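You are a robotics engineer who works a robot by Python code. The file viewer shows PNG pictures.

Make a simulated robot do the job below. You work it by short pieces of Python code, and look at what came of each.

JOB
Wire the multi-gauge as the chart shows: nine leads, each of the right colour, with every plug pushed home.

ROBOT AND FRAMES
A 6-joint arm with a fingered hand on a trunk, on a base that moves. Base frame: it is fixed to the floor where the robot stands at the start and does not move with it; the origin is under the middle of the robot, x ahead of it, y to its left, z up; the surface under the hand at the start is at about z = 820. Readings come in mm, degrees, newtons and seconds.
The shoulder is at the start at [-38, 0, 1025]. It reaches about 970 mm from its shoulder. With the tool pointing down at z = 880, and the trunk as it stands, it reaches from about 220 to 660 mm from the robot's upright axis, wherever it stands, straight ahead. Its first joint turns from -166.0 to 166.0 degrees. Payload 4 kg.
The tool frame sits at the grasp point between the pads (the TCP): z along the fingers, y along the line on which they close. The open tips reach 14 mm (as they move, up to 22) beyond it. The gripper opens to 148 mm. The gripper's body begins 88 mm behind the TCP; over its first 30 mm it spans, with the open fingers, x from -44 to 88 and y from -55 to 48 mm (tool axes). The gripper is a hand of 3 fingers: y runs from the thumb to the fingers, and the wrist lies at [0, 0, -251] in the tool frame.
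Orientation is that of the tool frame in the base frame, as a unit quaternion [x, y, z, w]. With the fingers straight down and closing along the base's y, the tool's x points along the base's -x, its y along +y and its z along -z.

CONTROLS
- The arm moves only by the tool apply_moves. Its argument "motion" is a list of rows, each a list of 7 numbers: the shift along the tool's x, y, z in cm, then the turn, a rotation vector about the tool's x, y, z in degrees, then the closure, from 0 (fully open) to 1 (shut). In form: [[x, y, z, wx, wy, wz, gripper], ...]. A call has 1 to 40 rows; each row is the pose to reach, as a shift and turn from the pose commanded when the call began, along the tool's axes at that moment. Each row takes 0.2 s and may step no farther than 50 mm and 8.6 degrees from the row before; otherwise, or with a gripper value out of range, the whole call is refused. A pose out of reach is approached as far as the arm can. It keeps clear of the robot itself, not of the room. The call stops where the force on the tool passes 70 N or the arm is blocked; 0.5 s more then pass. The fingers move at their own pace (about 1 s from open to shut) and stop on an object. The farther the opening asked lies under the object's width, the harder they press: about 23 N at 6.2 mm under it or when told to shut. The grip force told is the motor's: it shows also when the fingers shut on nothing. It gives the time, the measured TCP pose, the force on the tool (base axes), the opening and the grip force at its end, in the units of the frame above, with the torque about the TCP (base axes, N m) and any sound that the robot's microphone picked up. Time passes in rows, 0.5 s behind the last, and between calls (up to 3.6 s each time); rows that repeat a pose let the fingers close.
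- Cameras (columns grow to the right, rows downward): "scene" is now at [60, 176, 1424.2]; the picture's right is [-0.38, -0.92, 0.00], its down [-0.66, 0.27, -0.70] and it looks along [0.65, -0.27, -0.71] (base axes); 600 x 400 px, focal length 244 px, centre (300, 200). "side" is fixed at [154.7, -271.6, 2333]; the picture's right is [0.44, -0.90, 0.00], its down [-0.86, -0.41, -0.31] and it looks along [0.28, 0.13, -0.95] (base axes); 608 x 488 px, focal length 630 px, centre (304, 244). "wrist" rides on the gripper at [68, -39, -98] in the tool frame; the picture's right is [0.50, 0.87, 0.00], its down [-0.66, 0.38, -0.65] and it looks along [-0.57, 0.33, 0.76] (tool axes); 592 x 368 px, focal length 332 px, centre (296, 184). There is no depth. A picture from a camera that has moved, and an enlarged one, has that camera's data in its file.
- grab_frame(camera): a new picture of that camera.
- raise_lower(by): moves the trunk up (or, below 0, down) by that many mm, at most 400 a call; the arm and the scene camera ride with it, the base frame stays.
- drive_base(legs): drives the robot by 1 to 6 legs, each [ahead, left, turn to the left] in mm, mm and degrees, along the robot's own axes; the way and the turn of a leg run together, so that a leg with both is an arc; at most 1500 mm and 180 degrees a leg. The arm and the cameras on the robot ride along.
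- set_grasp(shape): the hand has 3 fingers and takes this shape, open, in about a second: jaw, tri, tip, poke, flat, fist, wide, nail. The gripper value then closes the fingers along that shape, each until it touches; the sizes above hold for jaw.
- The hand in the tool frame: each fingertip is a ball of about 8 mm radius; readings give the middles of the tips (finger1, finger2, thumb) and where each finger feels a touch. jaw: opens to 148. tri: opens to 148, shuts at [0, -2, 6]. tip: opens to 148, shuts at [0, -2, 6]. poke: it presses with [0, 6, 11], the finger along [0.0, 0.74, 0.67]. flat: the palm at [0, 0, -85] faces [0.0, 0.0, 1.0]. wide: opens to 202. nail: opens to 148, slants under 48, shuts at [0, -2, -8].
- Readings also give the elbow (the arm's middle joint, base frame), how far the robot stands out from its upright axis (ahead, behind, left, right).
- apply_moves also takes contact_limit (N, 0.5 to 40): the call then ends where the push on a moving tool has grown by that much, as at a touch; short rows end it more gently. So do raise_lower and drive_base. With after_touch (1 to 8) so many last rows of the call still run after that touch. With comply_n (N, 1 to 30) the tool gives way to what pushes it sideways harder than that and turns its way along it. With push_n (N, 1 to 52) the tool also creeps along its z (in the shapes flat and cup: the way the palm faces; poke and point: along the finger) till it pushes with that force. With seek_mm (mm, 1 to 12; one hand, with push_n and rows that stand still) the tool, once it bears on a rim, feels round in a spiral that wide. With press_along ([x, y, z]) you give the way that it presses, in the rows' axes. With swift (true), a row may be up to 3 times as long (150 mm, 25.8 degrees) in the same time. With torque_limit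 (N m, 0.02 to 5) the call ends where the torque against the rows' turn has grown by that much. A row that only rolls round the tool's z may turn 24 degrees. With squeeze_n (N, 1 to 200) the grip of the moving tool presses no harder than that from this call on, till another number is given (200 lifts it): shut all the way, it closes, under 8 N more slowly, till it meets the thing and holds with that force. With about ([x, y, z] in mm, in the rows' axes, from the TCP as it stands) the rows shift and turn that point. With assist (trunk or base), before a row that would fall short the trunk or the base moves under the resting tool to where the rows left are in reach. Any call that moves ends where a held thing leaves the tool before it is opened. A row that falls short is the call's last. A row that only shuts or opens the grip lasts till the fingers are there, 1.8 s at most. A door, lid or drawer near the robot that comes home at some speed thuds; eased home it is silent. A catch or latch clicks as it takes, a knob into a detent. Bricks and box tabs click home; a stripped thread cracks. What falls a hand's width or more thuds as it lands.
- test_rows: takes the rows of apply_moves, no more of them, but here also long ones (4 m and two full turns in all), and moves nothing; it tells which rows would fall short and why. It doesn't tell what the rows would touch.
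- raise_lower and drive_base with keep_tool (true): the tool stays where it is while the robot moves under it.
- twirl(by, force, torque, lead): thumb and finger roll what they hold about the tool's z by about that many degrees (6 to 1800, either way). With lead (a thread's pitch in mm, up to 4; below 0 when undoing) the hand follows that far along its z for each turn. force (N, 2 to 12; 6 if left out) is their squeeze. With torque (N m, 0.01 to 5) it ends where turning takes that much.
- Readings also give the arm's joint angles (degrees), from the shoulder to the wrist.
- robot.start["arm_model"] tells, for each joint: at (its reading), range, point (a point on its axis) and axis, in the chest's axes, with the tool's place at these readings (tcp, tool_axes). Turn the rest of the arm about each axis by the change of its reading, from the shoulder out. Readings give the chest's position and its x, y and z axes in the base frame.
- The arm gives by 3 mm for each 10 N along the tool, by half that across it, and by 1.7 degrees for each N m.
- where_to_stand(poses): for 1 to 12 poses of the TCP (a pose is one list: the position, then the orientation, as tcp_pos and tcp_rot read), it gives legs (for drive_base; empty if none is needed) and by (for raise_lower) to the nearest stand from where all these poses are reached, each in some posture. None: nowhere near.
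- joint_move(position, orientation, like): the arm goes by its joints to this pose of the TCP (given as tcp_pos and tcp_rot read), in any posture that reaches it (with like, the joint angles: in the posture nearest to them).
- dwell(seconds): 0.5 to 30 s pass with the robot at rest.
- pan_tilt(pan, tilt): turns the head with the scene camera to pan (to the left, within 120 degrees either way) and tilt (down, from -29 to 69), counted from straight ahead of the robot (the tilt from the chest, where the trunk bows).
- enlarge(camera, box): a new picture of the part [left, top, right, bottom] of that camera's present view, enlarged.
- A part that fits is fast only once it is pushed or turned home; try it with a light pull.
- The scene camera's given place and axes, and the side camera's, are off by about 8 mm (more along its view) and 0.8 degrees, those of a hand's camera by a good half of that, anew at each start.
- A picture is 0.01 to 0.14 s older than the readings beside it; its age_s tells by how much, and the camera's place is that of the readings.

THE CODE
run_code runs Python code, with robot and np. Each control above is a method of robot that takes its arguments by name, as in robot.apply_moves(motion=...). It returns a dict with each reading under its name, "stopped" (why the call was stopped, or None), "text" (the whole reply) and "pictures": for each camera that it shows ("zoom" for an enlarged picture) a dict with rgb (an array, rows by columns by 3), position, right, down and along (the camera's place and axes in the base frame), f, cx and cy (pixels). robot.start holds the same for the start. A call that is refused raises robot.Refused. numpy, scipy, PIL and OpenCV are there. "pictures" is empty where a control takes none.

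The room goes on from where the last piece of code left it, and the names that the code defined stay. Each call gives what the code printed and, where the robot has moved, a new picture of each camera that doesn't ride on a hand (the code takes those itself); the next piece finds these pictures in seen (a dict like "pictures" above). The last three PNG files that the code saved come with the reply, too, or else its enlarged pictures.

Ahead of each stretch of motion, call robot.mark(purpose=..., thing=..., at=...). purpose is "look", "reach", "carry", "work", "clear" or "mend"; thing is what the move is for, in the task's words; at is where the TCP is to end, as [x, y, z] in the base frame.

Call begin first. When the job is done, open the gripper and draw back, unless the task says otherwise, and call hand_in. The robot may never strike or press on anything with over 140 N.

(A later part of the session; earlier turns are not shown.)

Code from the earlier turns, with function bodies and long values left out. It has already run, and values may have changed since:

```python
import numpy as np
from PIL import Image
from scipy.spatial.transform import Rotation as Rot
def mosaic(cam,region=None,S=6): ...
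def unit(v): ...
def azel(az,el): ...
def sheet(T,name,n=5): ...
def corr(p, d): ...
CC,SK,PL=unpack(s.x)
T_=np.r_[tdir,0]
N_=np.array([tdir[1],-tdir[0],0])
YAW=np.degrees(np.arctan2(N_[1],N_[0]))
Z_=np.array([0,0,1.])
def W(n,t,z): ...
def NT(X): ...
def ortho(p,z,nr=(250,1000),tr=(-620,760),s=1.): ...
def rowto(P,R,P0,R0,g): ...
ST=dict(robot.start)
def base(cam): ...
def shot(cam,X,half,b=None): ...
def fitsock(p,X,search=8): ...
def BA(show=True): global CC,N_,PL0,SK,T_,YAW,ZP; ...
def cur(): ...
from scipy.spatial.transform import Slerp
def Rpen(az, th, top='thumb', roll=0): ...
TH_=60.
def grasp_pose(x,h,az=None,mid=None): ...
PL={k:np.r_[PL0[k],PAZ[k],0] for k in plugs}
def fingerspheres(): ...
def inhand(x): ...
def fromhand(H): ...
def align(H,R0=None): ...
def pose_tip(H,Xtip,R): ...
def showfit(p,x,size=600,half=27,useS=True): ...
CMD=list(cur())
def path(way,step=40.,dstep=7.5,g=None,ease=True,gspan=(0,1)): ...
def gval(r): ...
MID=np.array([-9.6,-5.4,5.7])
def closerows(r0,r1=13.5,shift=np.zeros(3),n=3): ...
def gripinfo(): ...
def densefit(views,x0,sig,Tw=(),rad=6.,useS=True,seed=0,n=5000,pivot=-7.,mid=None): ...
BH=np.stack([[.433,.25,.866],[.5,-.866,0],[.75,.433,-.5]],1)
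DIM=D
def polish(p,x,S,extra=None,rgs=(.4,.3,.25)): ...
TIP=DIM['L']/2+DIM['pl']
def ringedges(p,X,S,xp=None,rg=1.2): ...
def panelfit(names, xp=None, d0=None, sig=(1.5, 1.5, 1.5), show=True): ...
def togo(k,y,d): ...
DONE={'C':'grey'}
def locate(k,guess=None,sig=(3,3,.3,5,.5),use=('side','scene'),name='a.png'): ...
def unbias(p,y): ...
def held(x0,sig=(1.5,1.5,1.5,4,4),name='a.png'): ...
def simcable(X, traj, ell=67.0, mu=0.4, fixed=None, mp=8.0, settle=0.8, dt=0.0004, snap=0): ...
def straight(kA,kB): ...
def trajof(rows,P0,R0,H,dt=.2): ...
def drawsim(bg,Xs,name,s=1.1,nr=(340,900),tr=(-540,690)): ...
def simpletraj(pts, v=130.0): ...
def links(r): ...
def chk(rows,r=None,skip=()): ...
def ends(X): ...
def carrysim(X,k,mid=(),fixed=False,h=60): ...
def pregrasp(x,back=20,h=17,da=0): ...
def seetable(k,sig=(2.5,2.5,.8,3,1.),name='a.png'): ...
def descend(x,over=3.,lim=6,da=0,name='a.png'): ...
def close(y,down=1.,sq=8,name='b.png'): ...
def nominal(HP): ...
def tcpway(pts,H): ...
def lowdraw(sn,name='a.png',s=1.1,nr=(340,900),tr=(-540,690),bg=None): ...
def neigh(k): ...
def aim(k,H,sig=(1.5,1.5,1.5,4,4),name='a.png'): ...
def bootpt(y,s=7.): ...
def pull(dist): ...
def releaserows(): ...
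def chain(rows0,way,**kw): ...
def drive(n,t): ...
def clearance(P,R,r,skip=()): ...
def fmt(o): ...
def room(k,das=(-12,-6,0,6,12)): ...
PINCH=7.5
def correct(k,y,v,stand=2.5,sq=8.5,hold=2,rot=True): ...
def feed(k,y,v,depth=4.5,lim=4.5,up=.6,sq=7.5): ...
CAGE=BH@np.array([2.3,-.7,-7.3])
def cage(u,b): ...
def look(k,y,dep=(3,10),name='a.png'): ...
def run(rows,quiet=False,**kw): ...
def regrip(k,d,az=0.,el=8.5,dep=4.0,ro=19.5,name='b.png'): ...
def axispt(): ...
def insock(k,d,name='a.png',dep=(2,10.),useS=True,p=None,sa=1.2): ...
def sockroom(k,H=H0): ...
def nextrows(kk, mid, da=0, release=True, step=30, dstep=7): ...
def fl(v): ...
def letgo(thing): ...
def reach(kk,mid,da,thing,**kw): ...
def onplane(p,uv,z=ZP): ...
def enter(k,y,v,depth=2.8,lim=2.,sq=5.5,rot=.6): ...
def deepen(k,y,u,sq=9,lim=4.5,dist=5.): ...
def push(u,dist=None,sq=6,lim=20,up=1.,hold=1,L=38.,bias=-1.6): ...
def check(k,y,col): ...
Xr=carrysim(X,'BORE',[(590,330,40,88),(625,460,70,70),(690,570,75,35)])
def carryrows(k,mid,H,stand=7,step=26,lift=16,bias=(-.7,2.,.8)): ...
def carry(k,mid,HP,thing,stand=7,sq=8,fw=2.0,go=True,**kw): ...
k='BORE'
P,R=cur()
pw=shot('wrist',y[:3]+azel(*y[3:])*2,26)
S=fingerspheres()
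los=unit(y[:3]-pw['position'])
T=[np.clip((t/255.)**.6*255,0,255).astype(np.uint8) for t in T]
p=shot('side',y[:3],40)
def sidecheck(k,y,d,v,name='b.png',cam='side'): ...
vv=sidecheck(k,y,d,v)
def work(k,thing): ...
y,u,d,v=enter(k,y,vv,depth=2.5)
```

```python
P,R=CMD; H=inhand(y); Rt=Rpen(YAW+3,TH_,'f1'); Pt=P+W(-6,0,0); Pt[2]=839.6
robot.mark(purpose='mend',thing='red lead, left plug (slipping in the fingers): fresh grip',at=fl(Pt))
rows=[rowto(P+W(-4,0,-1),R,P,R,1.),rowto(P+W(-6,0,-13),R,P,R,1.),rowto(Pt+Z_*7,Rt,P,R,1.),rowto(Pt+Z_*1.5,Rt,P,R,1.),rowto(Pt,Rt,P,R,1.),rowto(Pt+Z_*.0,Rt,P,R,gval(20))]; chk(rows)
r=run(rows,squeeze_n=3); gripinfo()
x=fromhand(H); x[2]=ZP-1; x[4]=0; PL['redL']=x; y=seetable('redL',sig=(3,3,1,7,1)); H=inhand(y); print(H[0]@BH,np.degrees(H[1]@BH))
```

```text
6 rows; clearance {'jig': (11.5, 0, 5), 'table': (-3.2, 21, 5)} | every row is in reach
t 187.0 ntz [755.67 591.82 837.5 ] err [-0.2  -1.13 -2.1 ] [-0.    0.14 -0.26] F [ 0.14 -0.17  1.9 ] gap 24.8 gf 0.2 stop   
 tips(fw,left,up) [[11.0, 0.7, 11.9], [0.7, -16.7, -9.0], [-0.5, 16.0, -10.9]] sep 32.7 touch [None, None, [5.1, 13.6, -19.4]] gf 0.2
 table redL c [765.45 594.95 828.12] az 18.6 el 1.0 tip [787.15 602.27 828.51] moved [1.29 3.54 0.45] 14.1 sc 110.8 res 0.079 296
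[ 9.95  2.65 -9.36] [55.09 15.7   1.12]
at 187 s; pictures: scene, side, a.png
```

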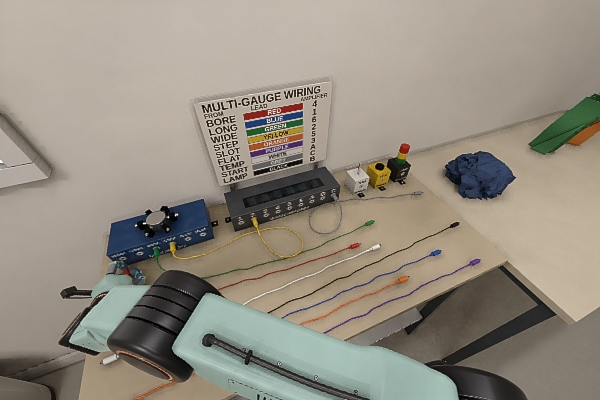

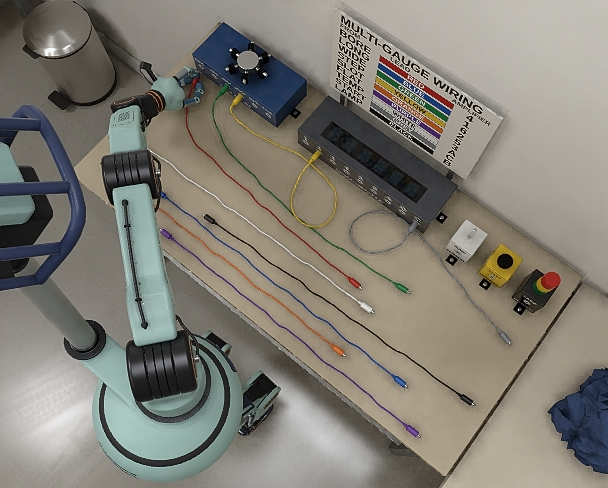

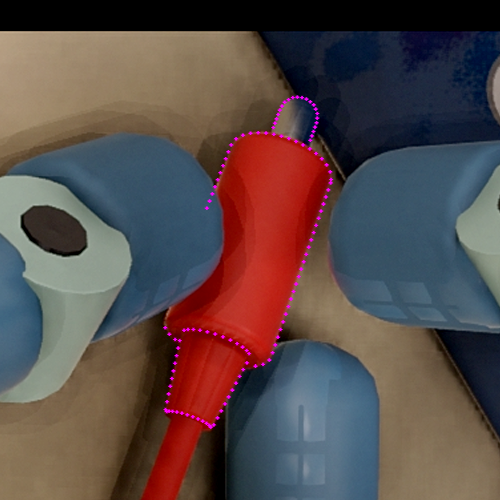

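```python
def close(y,down=1.,sq=4.5,name='b.png',turn=0.,pinch=None):
    P,R=cur(); H=inhand(y); h=(H[0]-H[1]*(DIM['L']/2-(pinch or PINCH)))@BH; t=np.array(ST['fingertips'])@BH; a=R@BH[:,0]; e1=R@BH[:,1]
    lat=h[1]-(t[1,1]+t[2,1])/2; fw=h[0]-(t[1,0]+t[2,0])/2+.8; print(' above axis',(t[1:,2]-h[2]).round(1),'shift',round(lat,1),round(fw,1))
    r0=float(np.mean([np.hypot(*v[:2]) for v in ST['fingertips'][1:]]))
    rows=closerows(r0,shift=e1*np.clip(lat,-3,3)+a*np.clip(fw,-4,4)-Z_*down)
    for i,row in enumerate(rows): row[3:6]=fl(CMD[1].T@Z_*turn*min(1,(i+1)/2))
    r=run(rows,squeeze_n=sq); gripinfo()
    return held(y.copy(),sig=(1.5,1.5,1.5,7,3),name=name)
y=close(y,down=1.2,sq=4.5,turn=8); HP=inhand(y)
```

```text
above axis [ 0.5 -1.4] shift 1.3 4.9
t 188.7 ntz [759.58 594.46 837.6 ] err [1.03 0.03 1.37] [ 0.11 -0.06  0.36] F [0.28 1.91 4.8 ] gap 14.6 gf 4.2 stop   
 tips(fw,left,up) [[7.2, -0.4, 7.2], [2.8, -13.3, -8.1], [0.5, 13.2, -8.1]] sep 26.5 touch [None, [1.6, -7.6, -8.8], [4.2, 8.5, -12.7]] gf 4.2
 plug c [768.   598.15 828.03] az 25.0 el 1.3 tip [788.75 607.81 828.53] sc 87.7 res 0.052 231 in hand [ 8.97  1.95 -9.59] [13.48  1.15]
at 189 s; pictures: scene, side, b.png
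```

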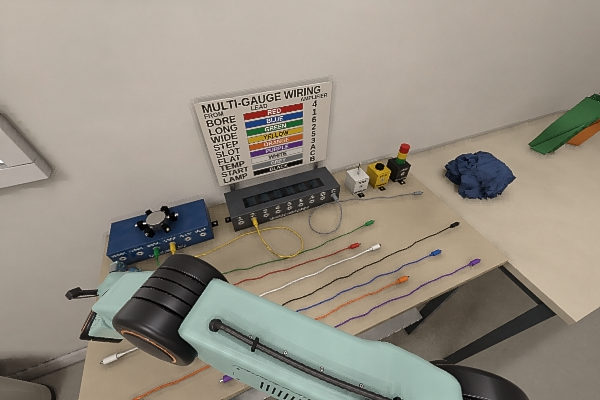

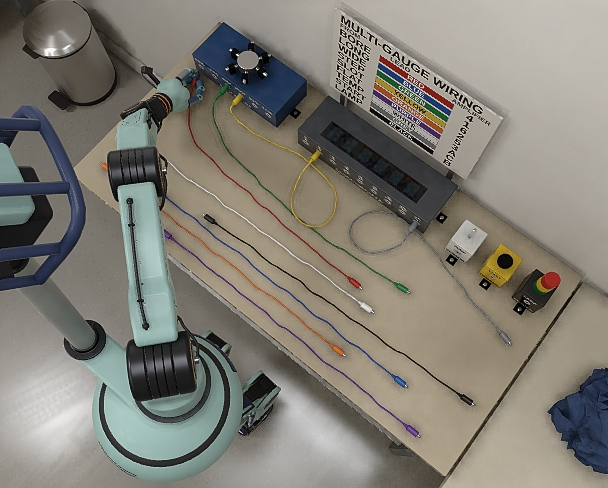

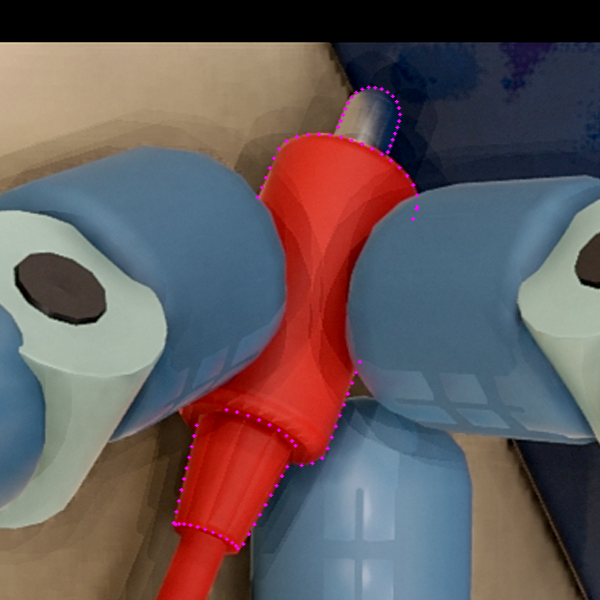

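```python
H=(HP[0]+BH@np.array([.5,-.5,-.5]),unit(HP[1]*.85+BH[:,0]*.15)); Rf=align(H); Pf,_=pose_tip(H,SK[k]+W(-.4,1.,.5)-N_*5.5,Rf); P,R=CMD
rows=path([(P+W(-2,0,9),R),(Pf+W(-3,1,-7),Slerp([0,1],Rot.from_matrix([R,Rf]))(.75).as_matrix()),(Pf,Rf)],step=14,dstep=7); chk(rows)
if 'every row' in robot.test_rows(motion=rows)['text']:
    robot.mark(purpose='mend',thing='red lead, left plug back to BORE',at=fl(Pf))
    r=run(rows); gripinfo(); y,d,v=aim(k,H,sig=(2,1.5,1.5,4,4)); vv=sidecheck(k,y,d,v)
```

```text
7 rows; clearance {'jig': (13.9, 0, 0), 'table': (-0.4, 27, 0)} | every row is in reach
t 190.4 ntz [754.16 593.94 872.4 ] err [ 0.49  1.2  -0.31] [ 0.3   0.04 -0.11] F [-0.09  0.39 -0.1 ] gap 15.9 gf 2.9 stop   
 tips(fw,left,up) [[9.5, -1.7, 7.1], [0.2, -13.8, -9.2], [0.7, 14.0, -9.4]] sep 27.8 touch [None, [-0.2, -7.4, -10.7], [2.4, 7.4, -9.2]] gf 2.9
 plug c [764.3 592.4 862.6] az 0.2 el 1.6 tip [787.19 592.49 863.22] sc 89.3 res 0.047 243 in hand [10.42  0.51 -9.61] [11.83  2.58]
 panel shift [0.14 1.25 0.31] sd [0.31 0.28 0.36] {'BORE': [(75, 90, 0.04), (79, 81, -0.02)], 'LONG': [(0, 0, None), (0, 0, None)]}
 to go [ 4.81  0.03 -0.96]
 side: sock 0.93 plug 106.0 225 v [ 4.2   0.61 -0.88] joint [ 4.32  0.44 -0.51] misfit [-0.24  0.01 -0.09]
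at 190 s; pictures: scene, side, a.png, b.png
```

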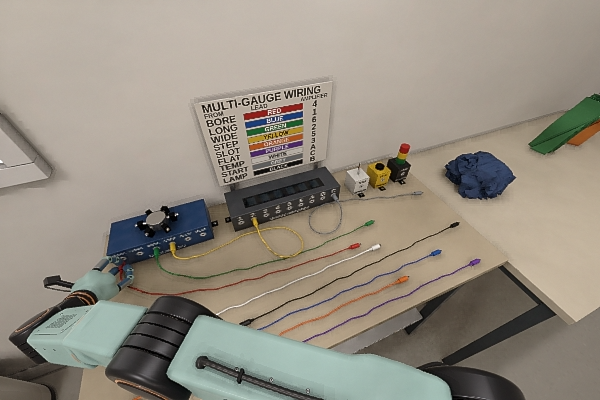

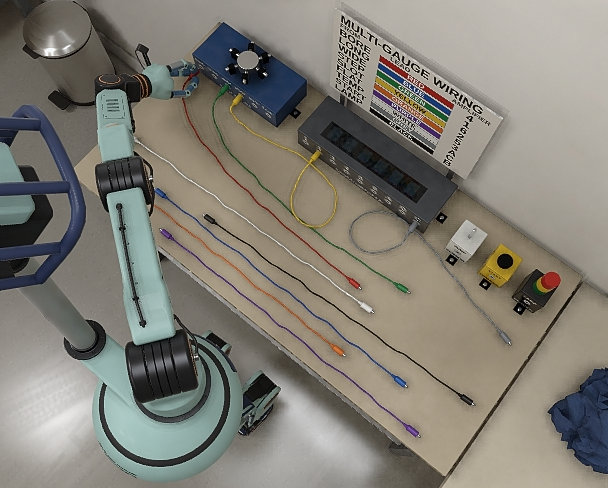

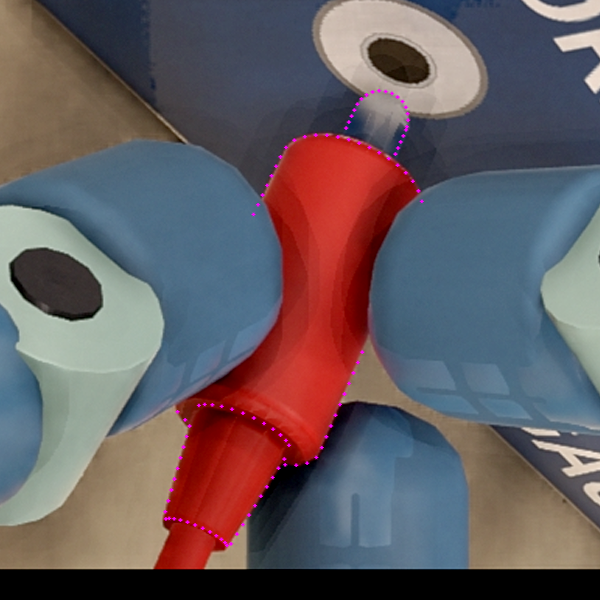

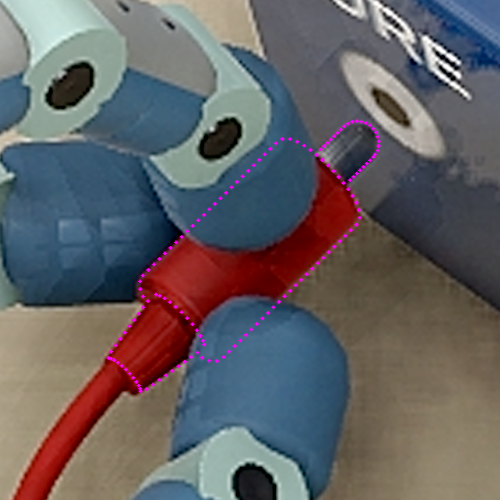

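```python
work(k,'red lead, push plug into BORE'); y,u,d,v=enter(k,y,vv,depth=2.6,sq=4.5)
```

```text
t 191.7 ntz [760.19 594.49 872.6 ] err [-0.41  1.32  0.4 ] [ 0.18  0.11 -0.18] F [-1.02 -0.03  0.6 ] gap 16.0 gf 2.5 stop   
 tips(fw,left,up) [[9.5, -1.7, 7.1], [0.2, -13.8, -9.2], [1.3, 12.6, -9.3]] sep 26.4 touch [None, [-0.4, -7.0, -9.8], [2.3, 7.3, -9.9]] gf 2.5
 plug c [769.9  592.09 861.59] az 1.7 el 1.9 tip [792.78 592.77 862.33] sc 94.4 res 0.045 246 in hand [ 10.22  -0.38 -10.81] [13.33  2.94]
 panel shift [ 0.16  0.83 -0.42] sd [0.28 0.27 0.34] {'BORE': [(24, 40, 0.1), (79, 79, -0.02)], 'LONG': [(0, 0, None), (0, 0, None)]}
 to go [-0.76 -0.67 -0.8 ]
 in socket BORE: depth 0.4 az -0.8 el -1.5 (touch [-4.4 -2.2]) off [ 0.11 -0.06] score 64/96 in hand [  9.76  -0.02 -10.33]
at 192 s; pictures: scene, side, b.png, a.png
```

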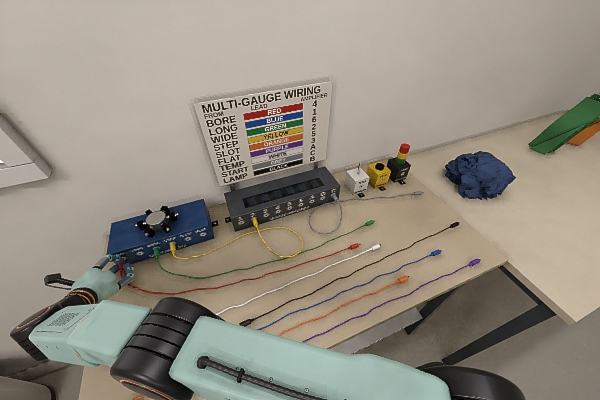

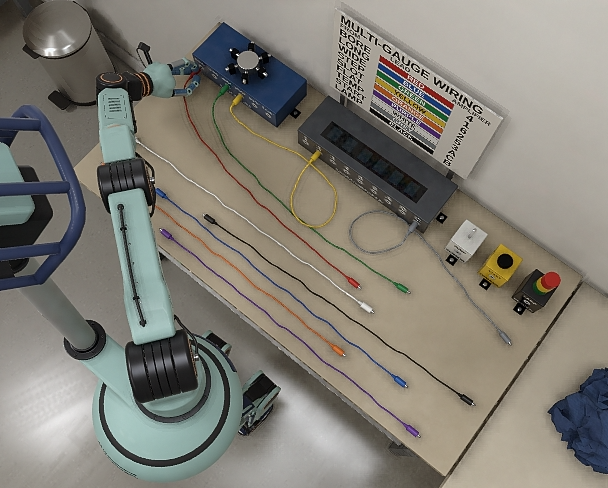

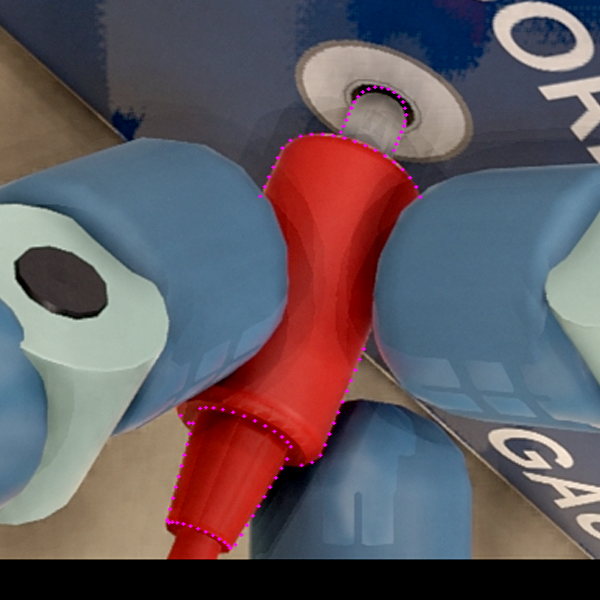

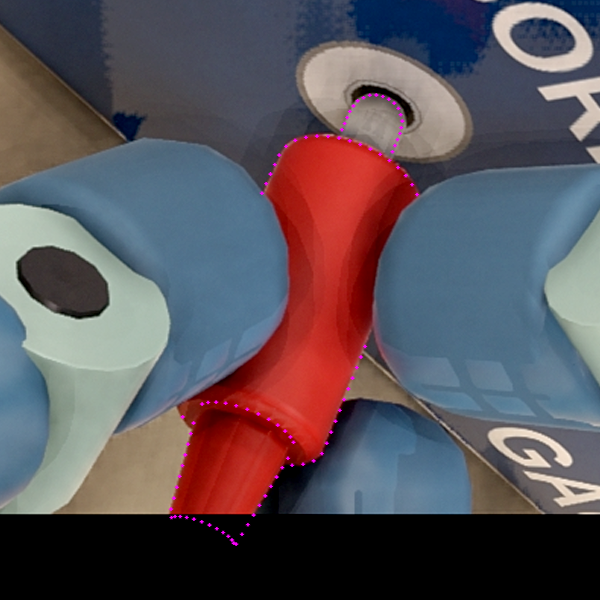

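```python
u=np.array([1.3,1.,2.,0,0])
def deepen(k,y,u,sq=9,lim=6,dist=None):
    P,R=CMD; F=-NT(ST['wrist_force'])[0]; dist=(4.2-u[0])+(6.5-F)*.75 if dist is None else dist; dt=np.clip(np.radians(u[1])*14,-1,1); dz=np.clip(np.radians(u[2]-4)*14,-1,1)
    rows=[rowto(P+W(s,dt*min(1,s/2),dz*min(1,s/2)),R,P,R,1.) for s in np.r_[.4,np.linspace(1.2,dist,5)]]
    r=run(rows,squeeze_n=sq,contact_limit=lim); gripinfo(); return look(k,y,dep=(1,8))
y,u,d=deepen(k,y,u)
```

```text
t 193.2 ntz [766.19 595.14 871.8 ] err [-1.42  1.72  0.09] [0.16 0.16 0.07] F [-7.85  0.26  0.4 ] gap 15.5 gf 8.6 stop   
 tips(fw,left,up) [[1.6, -0.4, 3.8], [2.0, -12.2, -7.5], [0.7, 12.6, -7.8]] sep 24.8 touch [[3.0, -0.3, -4.7], [0.5, -6.4, -9.7], [1.8, 7.3, -9.3]] gf 8.6
 panel shift [ 0.11  2.61 -1.83] sd [0.3  0.31 0.39] {'BORE': [(16, 33, 0.13), (64, 66, 0.01)], 'LONG': [(0, 0, None), (0, 0, None)]}
 in socket BORE: depth 4.5 az 0.5 el -0.8 (touch [-3.5 -5. ]) off [0.01 0.22] score 62/97 in hand [  7.72   0.07 -11.05]
 boot in hand [-12.33  -4.2  -11.17]
at 193 s; pictures: scene, side, a.png
```

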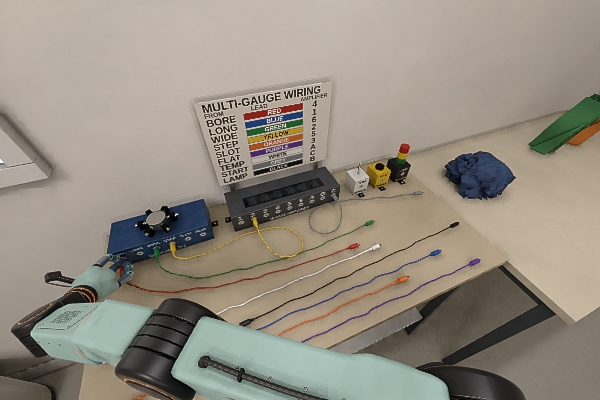

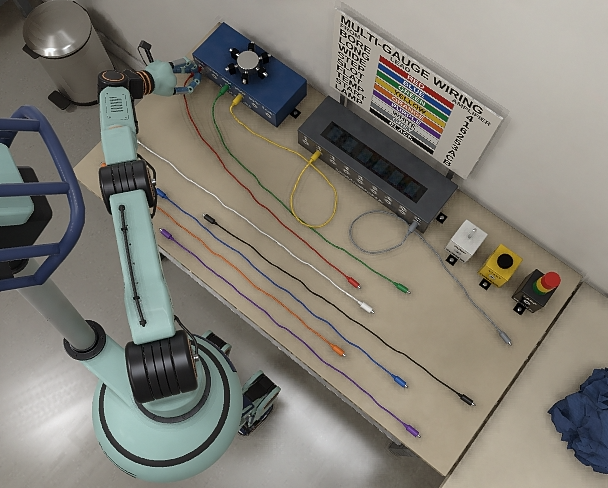

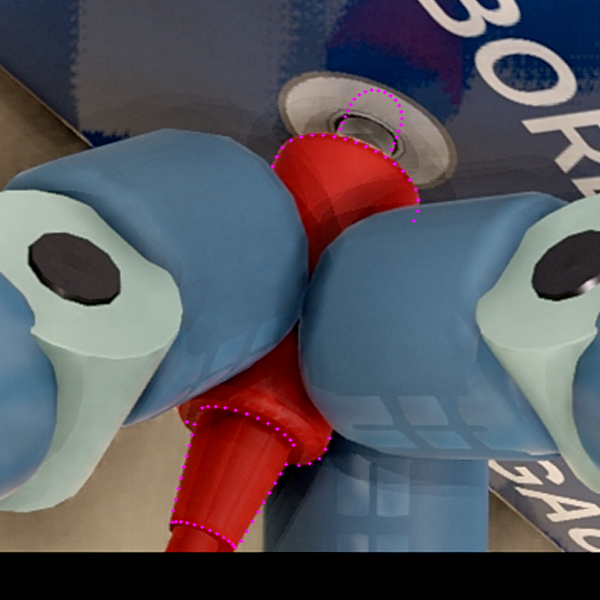

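```python
def regrip(k,d,az=0.,el=7.5,dep=4.3,ro=19.5,name='b.png',Rc=None):
    P,R=CMD; Rc=Rpen(YAW,TH_,'f1') if Rc is None else Rc; a=azel(YAW+az,el); B=SK[k]+W(*d)+a*(dep-DIM['pl']-DIM['L']-7.)
    F=-NT(ST['wrist_force'])[0]; P1=P-N_*F*.3; Pt=P1+(B-Rc@CAGE-cur()[0])
    sl=Slerp([0,1],Rot.from_matrix([R,Rc])); D=Pt-P1; Dn=N_*(D@N_); Dl=D-Dn
    rows=[rowto(P1,R,P,R,gval(ro)),rowto(P1+Dn*.12,R,P,R,gval(ro))]
    for fn,f2,rr in((.55,.12,ro),(.92,.58,ro),(1,1,17.5)): rows.append(rowto(P1+Dn*fn+Dl*f2,sl(f2).as_matrix(),P,R,gval(rr)))
    print(' regrip shift',NT(D))
    r=run(rows); d=panelfit(neigh(k),np.r_[B+a*20.5,YAW+az,el]); y,u=insock(k,d,name,dep=(2,7))
    b=cur()[1].T@(bootpt(y)-cur()[0])@BH; print(' boot in hand',b); return y,u,d,b
y,u,d,b=regrip(k,d,az=4)
if u[0]>2.5 and np.abs(b-[2.3,-.7,-7.3]).max()<5: cage(u,b); y,u,d=look(k,y,dep=(2,8))
```

```text
regrip shift [-15.19  -3.27  -9.48]
t 194.7 ntz [750.52 590.55 861.  ] err [ 0.46  0.4  -1.23] [ 0.05 -0.09 -0.15] F [ 0.34 -0.13  0.1 ] gap 18.3 gf 0.0 stop   
 panel shift [-0.27  0.86 -0.75] sd [0.55 0.33 0.42] {'BORE': [(14, 20, 0.08), (57, 57, -0.02)], 'LONG': [(0, 0, None), (0, 0, None)]}
 in socket BORE: depth 4.4 az 2.8 el 4.5 (touch [0. 2.]) off [ 0.04 -0.1 ] score 90/133 in hand [22.63  0.76 -1.38]
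 boot in hand [ 2.22 -0.3  -2.96]
t 196.4 ntz [751.61 592.54 867.9 ] err [ 0.12  0.06 -0.7 ] [-0.07  0.02 -0.24] F [-2.73 -1.54 -0.4 ] gap 6.7 gf 4.5 stop   
 tips(fw,left,up) [[6.7, -0.3, 4.2], [2.9, -8.8, -7.7], [2.7, 10.4, -8.1]] sep 19.1 touch [[8.0, -1.7, -2.0], [5.1, -3.6, -7.5], [3.0, 4.6, -8.8]] gf 4.5
 panel shift [ 0.38  1.66 -0.99] sd [0.52 0.32 0.43] {'BORE': [(8, 12, 0.09), (60, 61, -0.02)], 'LONG': [(0, 0, None), (0, 0, None)]}
 in socket BORE: depth 4.2 az -0.3 el 3.9 (touch [-0.1  1.9]) off [ 0.06 -0.05] score 55/81 in hand [21.95  0.63 -8.25]
 boot in hand [ 1.5   0.64 -9.64]
at 196 s; pictures: scene, side, b.png, a.png
```

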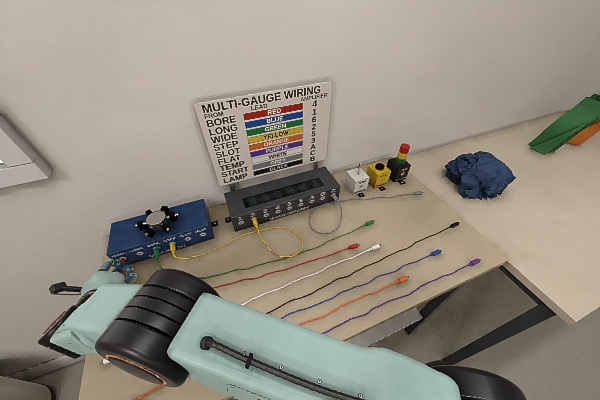

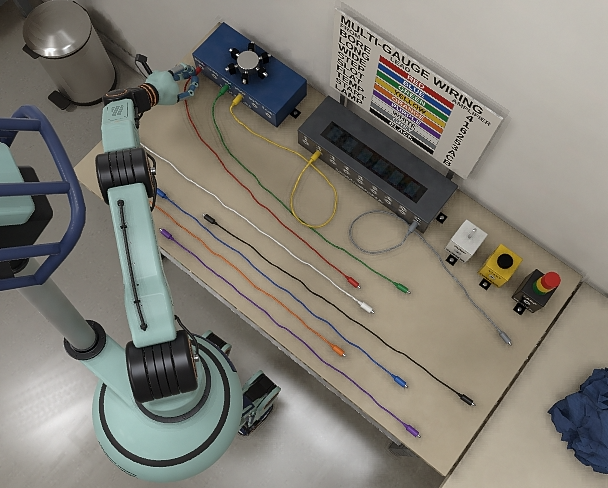

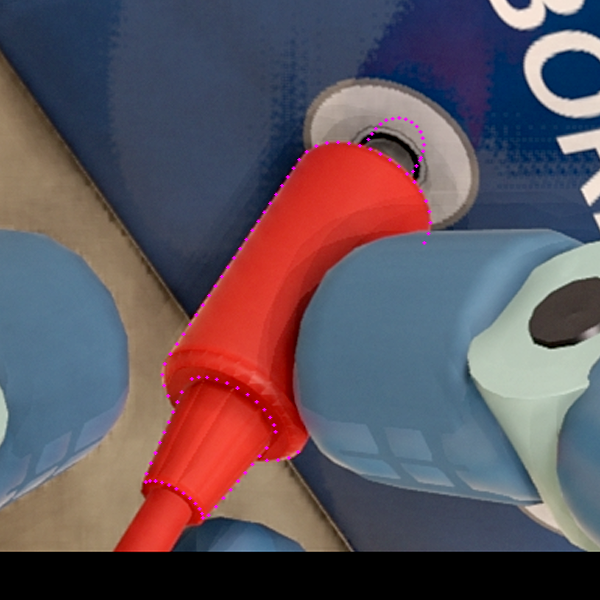

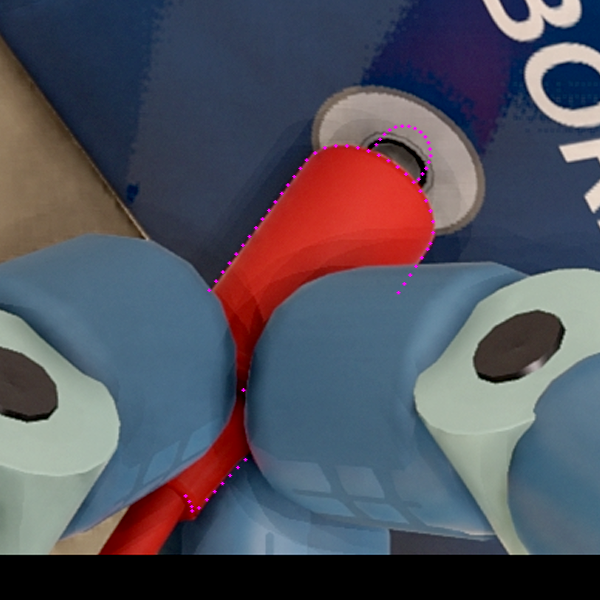

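```python
def check(k,y,col):
    F=-NT(ST['wrist_force'])[0]; r=pull(F*.56+2.6); y,u,d=look(k,y,dep=(5,10),name='b.png')
    if u[0]>8.8: DONE[k]=col
    print(DONE); return y,u,d
def seat(k,y,u,col,**kw):
    r=push(u,**kw); y,u,d=look(k,y,dep=(4,10))
    if u[0]>8.9 and r.get('heard'): return check(k,y,col)
    return y,u,d
y,u,d=seat(k,y,u,'red')
```

```text
t 198.2 ntz [758.41 591.94 871.1 ] err [-5.44  1.23 -0.41] [-0.1   0.31 -0.14] F [-14.68  -0.37  -0.9 ] gap 6.5 gf 5.4 stop   snap
 tips(fw,left,up) [[5.5, 1.5, 2.9], [2.5, -8.1, -7.7], [2.7, 10.4, -8.1]] sep 18.5 touch [[5.8, -0.0, -3.4], [5.4, -4.5, -10.1], [4.4, 5.5, -8.6]] gf 5.4
 dist 12.4 heard snap
 panel shift [-1.8  -0.26 -1.48] sd [0.98 0.62 0.95] {'BORE': [(0, 0, None), (7, 13, 0.02)], 'LONG': [(0, 0, None), (0, 1, 0.43)]}
 in socket BORE: depth 10.2 az -4.6 el -7.5 (touch [-3.  -2.7]) off [0.09 0.76] score 37/63 in hand [19.11  0.23 -8.11]
 boot in hand [-1.17  1.79 -5.55]
t 199.6 ntz [754.28 590.69 871.  ] err [ 1.25 -0.02  0.69] [ 0.05 -0.09 -0.15] F [ 3.43  0.27 -0.1 ] gap 5.6 gf 5.8 stop   
 pull mean F [2.58 1.06 0.21]
 panel shift [ 0.03 -3.99  3.74] sd [0.94 0.67 0.79] {'BORE': [(11, 33, 0.03), (4, 14, 0.06)], 'LONG': [(0, 0, None), (0, 0, None)]}
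 in socket BORE: depth 4.7 az -7.0 el 4.2 (touch [-6.7  2.5]) off [0.01 0.01] score 8/65 in hand [19.57 -1.13 -6.65]
 boot in hand [-0.73  1.31 -8.11]
{'C': 'grey', '2': 'yellow', 'STEP': 'yellow', 'WIDE': 'green'}
at 200 s; pictures: scene, side, a.png, b.png
```

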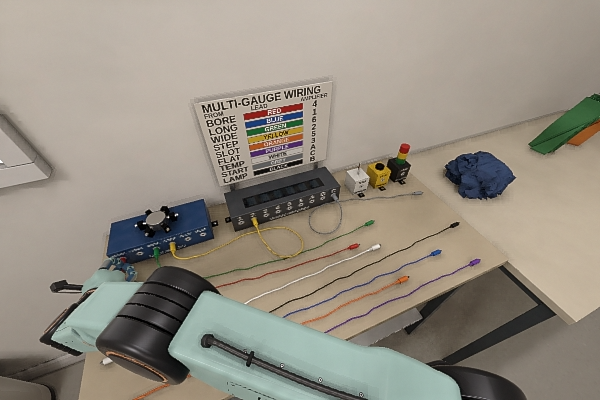

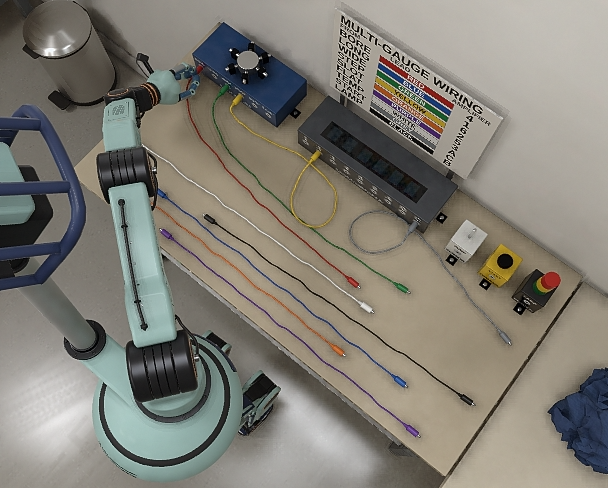

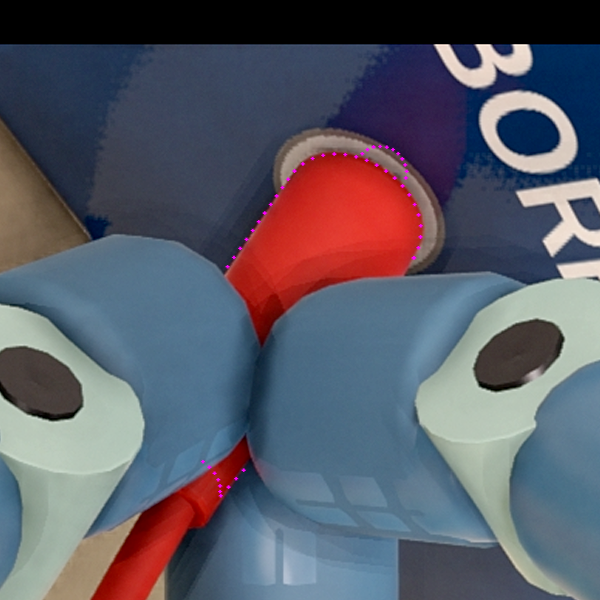

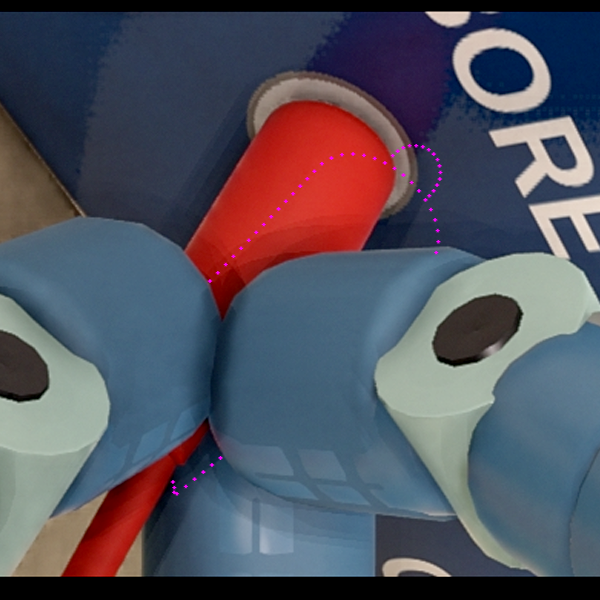

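```python
def lookhome(k,name='a.png',dep0=9.5):
    P,R=cur(); Q=axispt(); d0=np.array([-.3,1.3,0.]) if Q is None else np.array([-.3,(Q-SK[k])@T_,(Q-SK[k])@Z_])
    x0=np.r_[SK[k]+W(*d0)+N_*(dep0-TIP),YAW,1.]; y=held(x0,(2,2,2,2.5,2.5),None); d0=NT(y[:3]+azel(*y[3:])*(TIP-dep0)-SK[k])
    d=panelfit(neigh(k),y,d0=d0); y,u=insock(k,d,name,dep=(5,10)); return y,u,d
def check(k,y,col):
    F=-NT(ST['wrist_force'])[0]; r=pull(F*.56+2.6); y,u,d=lookhome(k,'b.png')
    if u[0]>8.6: DONE[k]=col
    print(DONE); return y,u,d
def seat(k,y,u,col,**kw):
    r=push(u,**kw)
    if r.get('heard'):
        y,u,d=lookhome(k)
        if u[0]>8.6: return check(k,y,col)
        return y,u,d
    return look(k,y,dep=(4,10))
y,u,d=lookhome(k); DONE[k]='red'
BG=ortho(corr(mosaic('side',S=2),CC['side']),ZP-4,nr=(340,900),tr=(-540,690),s=1.1)
Xg=carrysim(straight('greenL','greenR'),'WIDE',[(615,483,45,82),(690,495,68,38)]); print(Xg[-1],Xr[-1])
Xg2=carrysim(Xg[::-1],'6',[(655,-195,45,-78),(660,-140,85,-55),(690,-40,90,-22),(740,8,62,-2)],fixed=True)
Xr2=carrysim(Xr[::-1],'4',[(595,-100,45,-78),(620,-40,85,-55),(680,60,90,-22),(740,97,62,-2)],fixed=True)
lowdraw([Xr2,Xg2],'b.png')
```

```text
plug c [777.51 592.72 861.37] az -0.9 el -5.1 tip [800.32 592.38 859.34] sc 54.4 res 0.044 146 in hand [23.21  2.09 -9.67] [-0.7  -5.15]
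 panel shift [-0.58  1.82 -1.36] sd [0.54 0.32 0.47] {'BORE': [(0, 0, None), (47, 47, 0.01)], 'LONG': [(0, 0, None), (0, 0, None)]}
 in socket BORE: depth 8.7 az 0.8 el -3.8 (touch [ 3.  -6.1]) off [-0.09  0.06] score 51/70 in hand [22.77  2.17 -9.44]
[ 649.05 -210.72    7.6 ] [ 584.83 -109.61    7.6 ]
at 200 s; pictures: a.png, b.png
```

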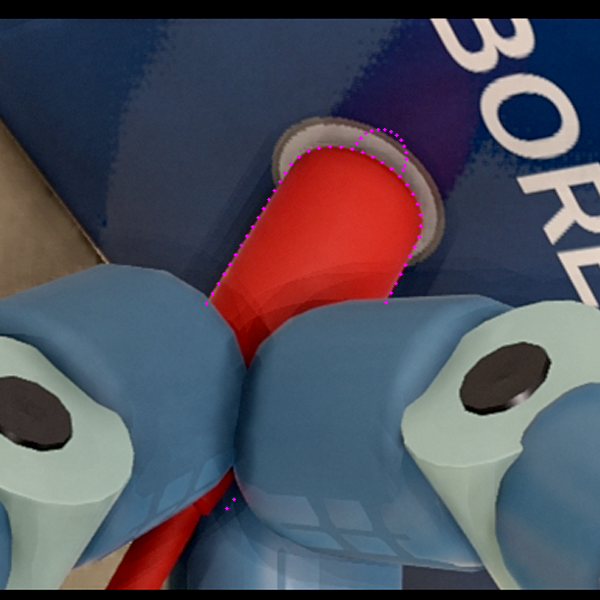

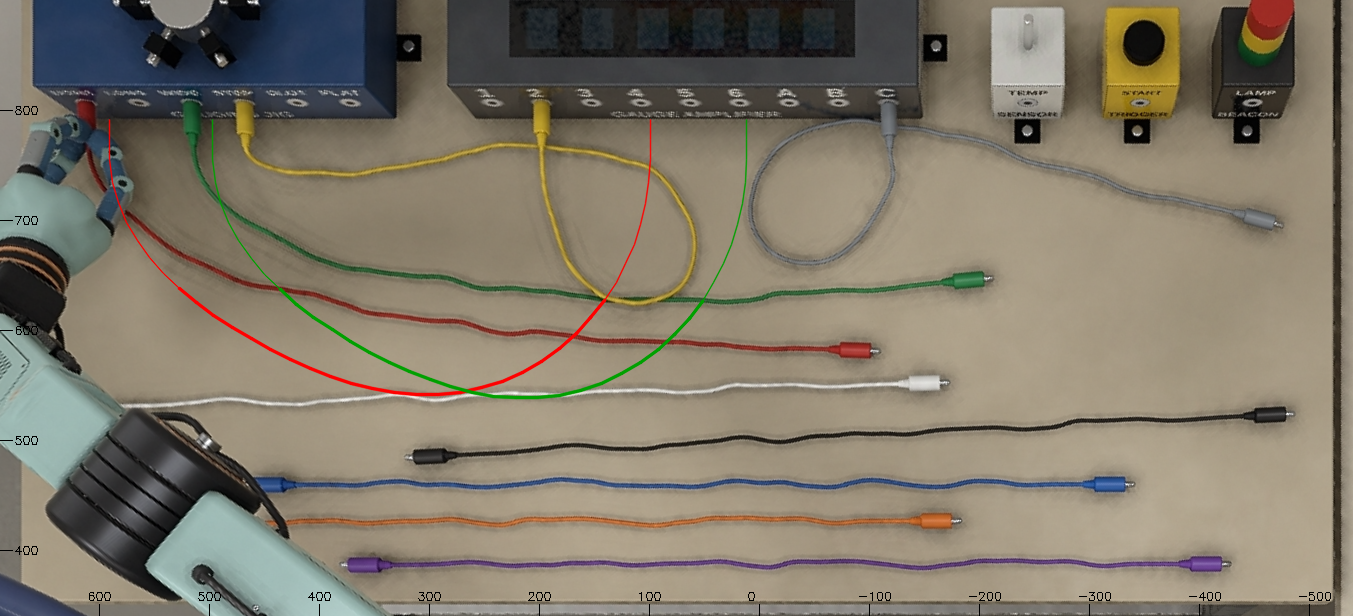

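```python
letgo('red lead, plug in BORE'); y,u,d=lookhome('BORE','b.png')
kk='redR'; g=PL[kk].copy(); g[:3]=W(583,-87,ZP); g[3]=YAW-92; locate(kk,g,sig=(5,5,.3,5,.5),name='c.png'); da=0; room(kk,(0,))
rows=nextrows(kk,[(700,520,100,-6),(640,250,110,-45),(592,30,85,-84)],da,release=False,step=44); chk(rows)
```

```text
t 200.8 ntz [745.41 590.01 896.2 ] err [ 0.38 -0.7  -0.11] [-0.05  0.01 -0.07] F [0.44 0.31 0.  ] gap 27.5 gf 0.0 stop   
 plug c [777.74 590.6  862.26] az 1.1 el -2.1 tip [800.62 591.03 861.43] sc 76.0 res 0.026 208 in hand [ 32.33   0.67 -33.94] [ 1.15 -2.05]
 panel shift [-0.87  0.23  0.61] sd [0.13 0.12 0.15] {'BORE': [(0, 0, None), (46, 46, -0.05)], 'LONG': [(86, 90, 0.01), (64, 78, -0.05)]}
 in socket BORE: depth 9.1 az 2.2 el -1.1 (touch [0. 2.]) off [-0.13 -0.05] score 76/104 in hand [ 31.76   0.89 -33.42]
side redR c [581.19 -88.09 828.66] az -91.4 el -0.1 tip [ 580.64 -110.98  828.62] 0.67
scene redR c [581.04 -87.93 828.64] az -91.8 el 0.1 tip [ 580.32 -110.82  828.7 ] 0.67
0 {'table': (-1.8, 21)} {'table': (-3.1, 27)}
19 rows; clearance {'table': (14.7, 21, 18)} | every row is in reach
at 201 s; pictures: scene, side, b.png, c.png
```

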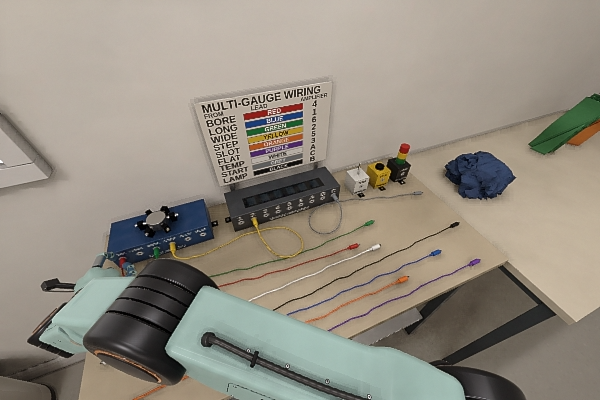

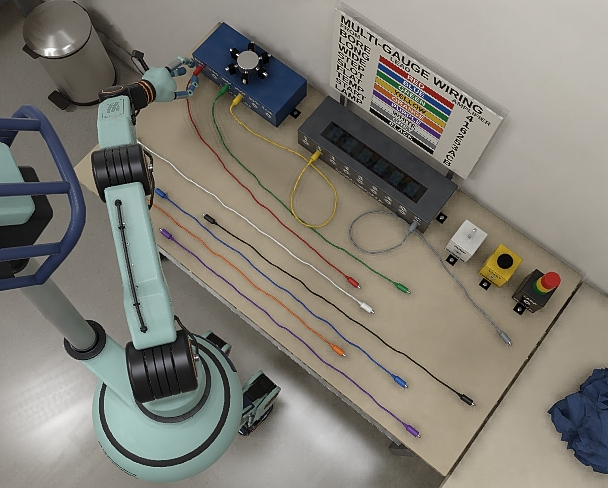

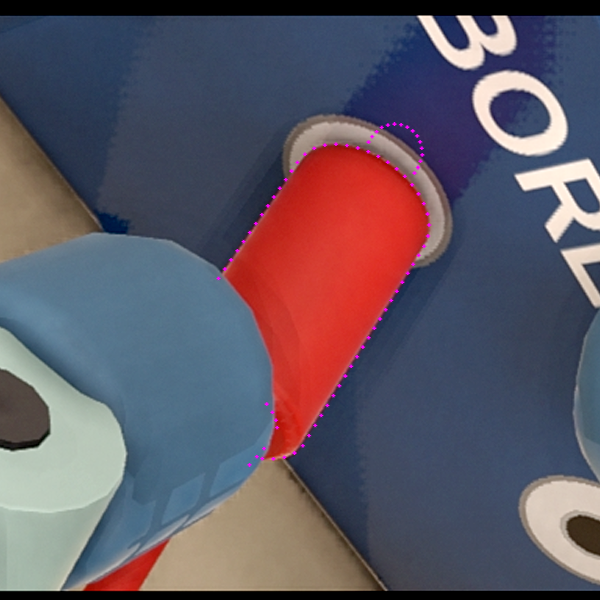

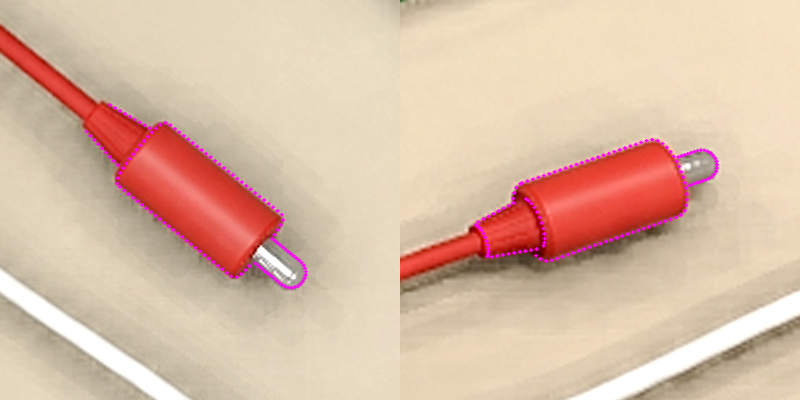

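```python
da=-12
def reach(kk,mid,da,thing,**kw):
    rows=nextrows(kk,mid,da,release=False,**kw); chk(rows)
    if 'every row is in reach' not in robot.test_rows(motion=rows)['text']: print('not run'); return None
    robot.mark(purpose='reach',thing=thing,at=fl(grasp_pose(PL[kk],0,az=PL[kk][3]+da,mid=MID)[0])); run(rows); return seetable(kk)
y=reach(kk,[(700,520,100,-7),(640,250,110,-52),(596,30,85,-96)],da,'red lead, right plug',step=44,dstep=7.5)
Image.fromarray(base('wrist')['rgb']).save('b.png')
```

```text
19 rows; clearance {'table': (14.7, 21, 18)} | every row is in reach
t 205.1 ntz [584.05 -61.81 857.3 ] err [-1.93  1.28 -0.76] [0.26 0.06 0.19] F [-0.31  0.44  0.6 ] gap 27.8 gf 0.1 stop   
 table redR c [581.75 -87.38 827.44] az -90.9 el 1.4 tip [ 581.4  -110.27  828.  ] moved [ 0.71  0.55 -1.2 ] 0.9 sc 109.8 res 0.036 252
at 205 s; pictures: scene, side, a.png, b.png
```

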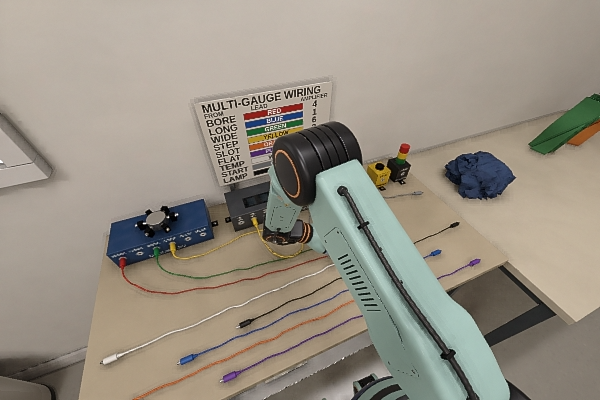

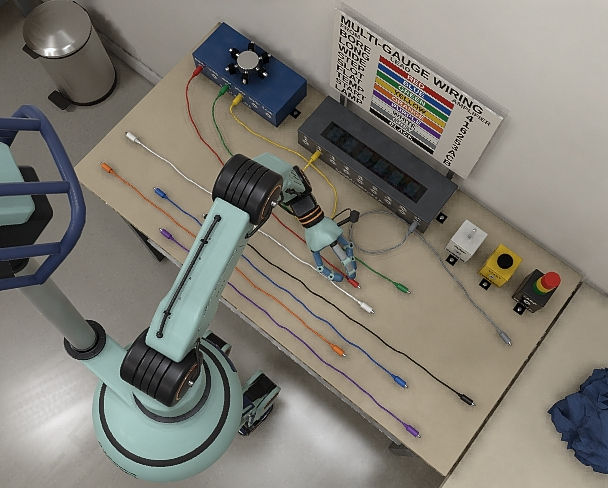

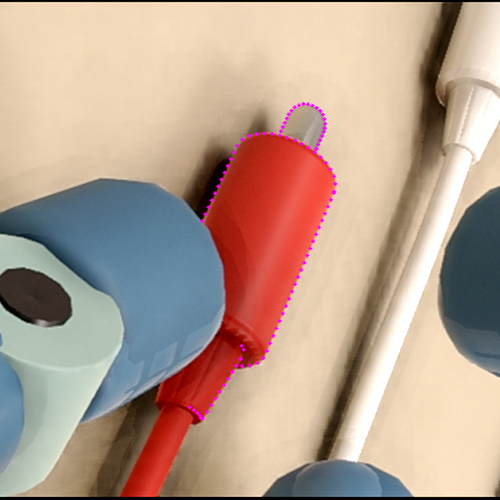

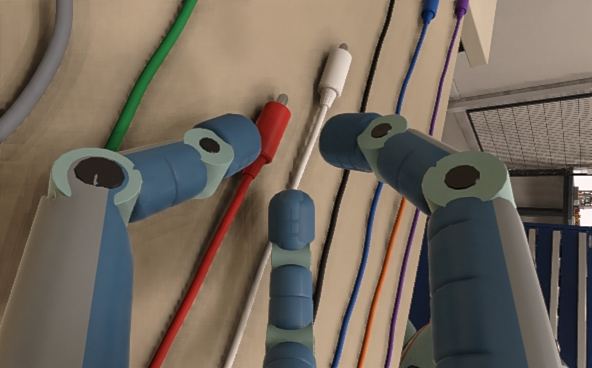

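```python
y=descend(y,da=da); H=inhand(y); print('above axis',(np.array(ST['fingertips'])@BH)[1:,2]-(H[0]@BH)[2]); Image.fromarray(shot('side',y[:3],50)['rgb']).save('b.png')
```

```text
t 207.3 ntz [584.9  -83.57 841.7 ] err [ 1.13 -0.32  0.  ] [0.25 0.06 0.21] F [ 0.04 -0.61  2.8 ] gap 26.9 gf 0.1 stop stopped in row 7: the force on the tool changed by as much as was aske  
 tips(fw,left,up) [[15.2, 0.3, 16.0], [-0.2, -18.3, -12.4], [0.2, 18.7, -11.7]] sep 37.0 touch [None, [0.6, -22.2, -20.2], [5.3, 17.0, -20.6]] gf 0.1
 at table c [582.67 -88.12 828.23] az -90.8 el 1.1 tip [ 582.35 -111.02  828.66] sc 133.2 0.047 318 in hand [  4.99  -1.14 -13.45] [11.78  1.34]
above axis [1.08 1.8 ]
at 207 s; pictures: scene, side, a.png, b.png
```

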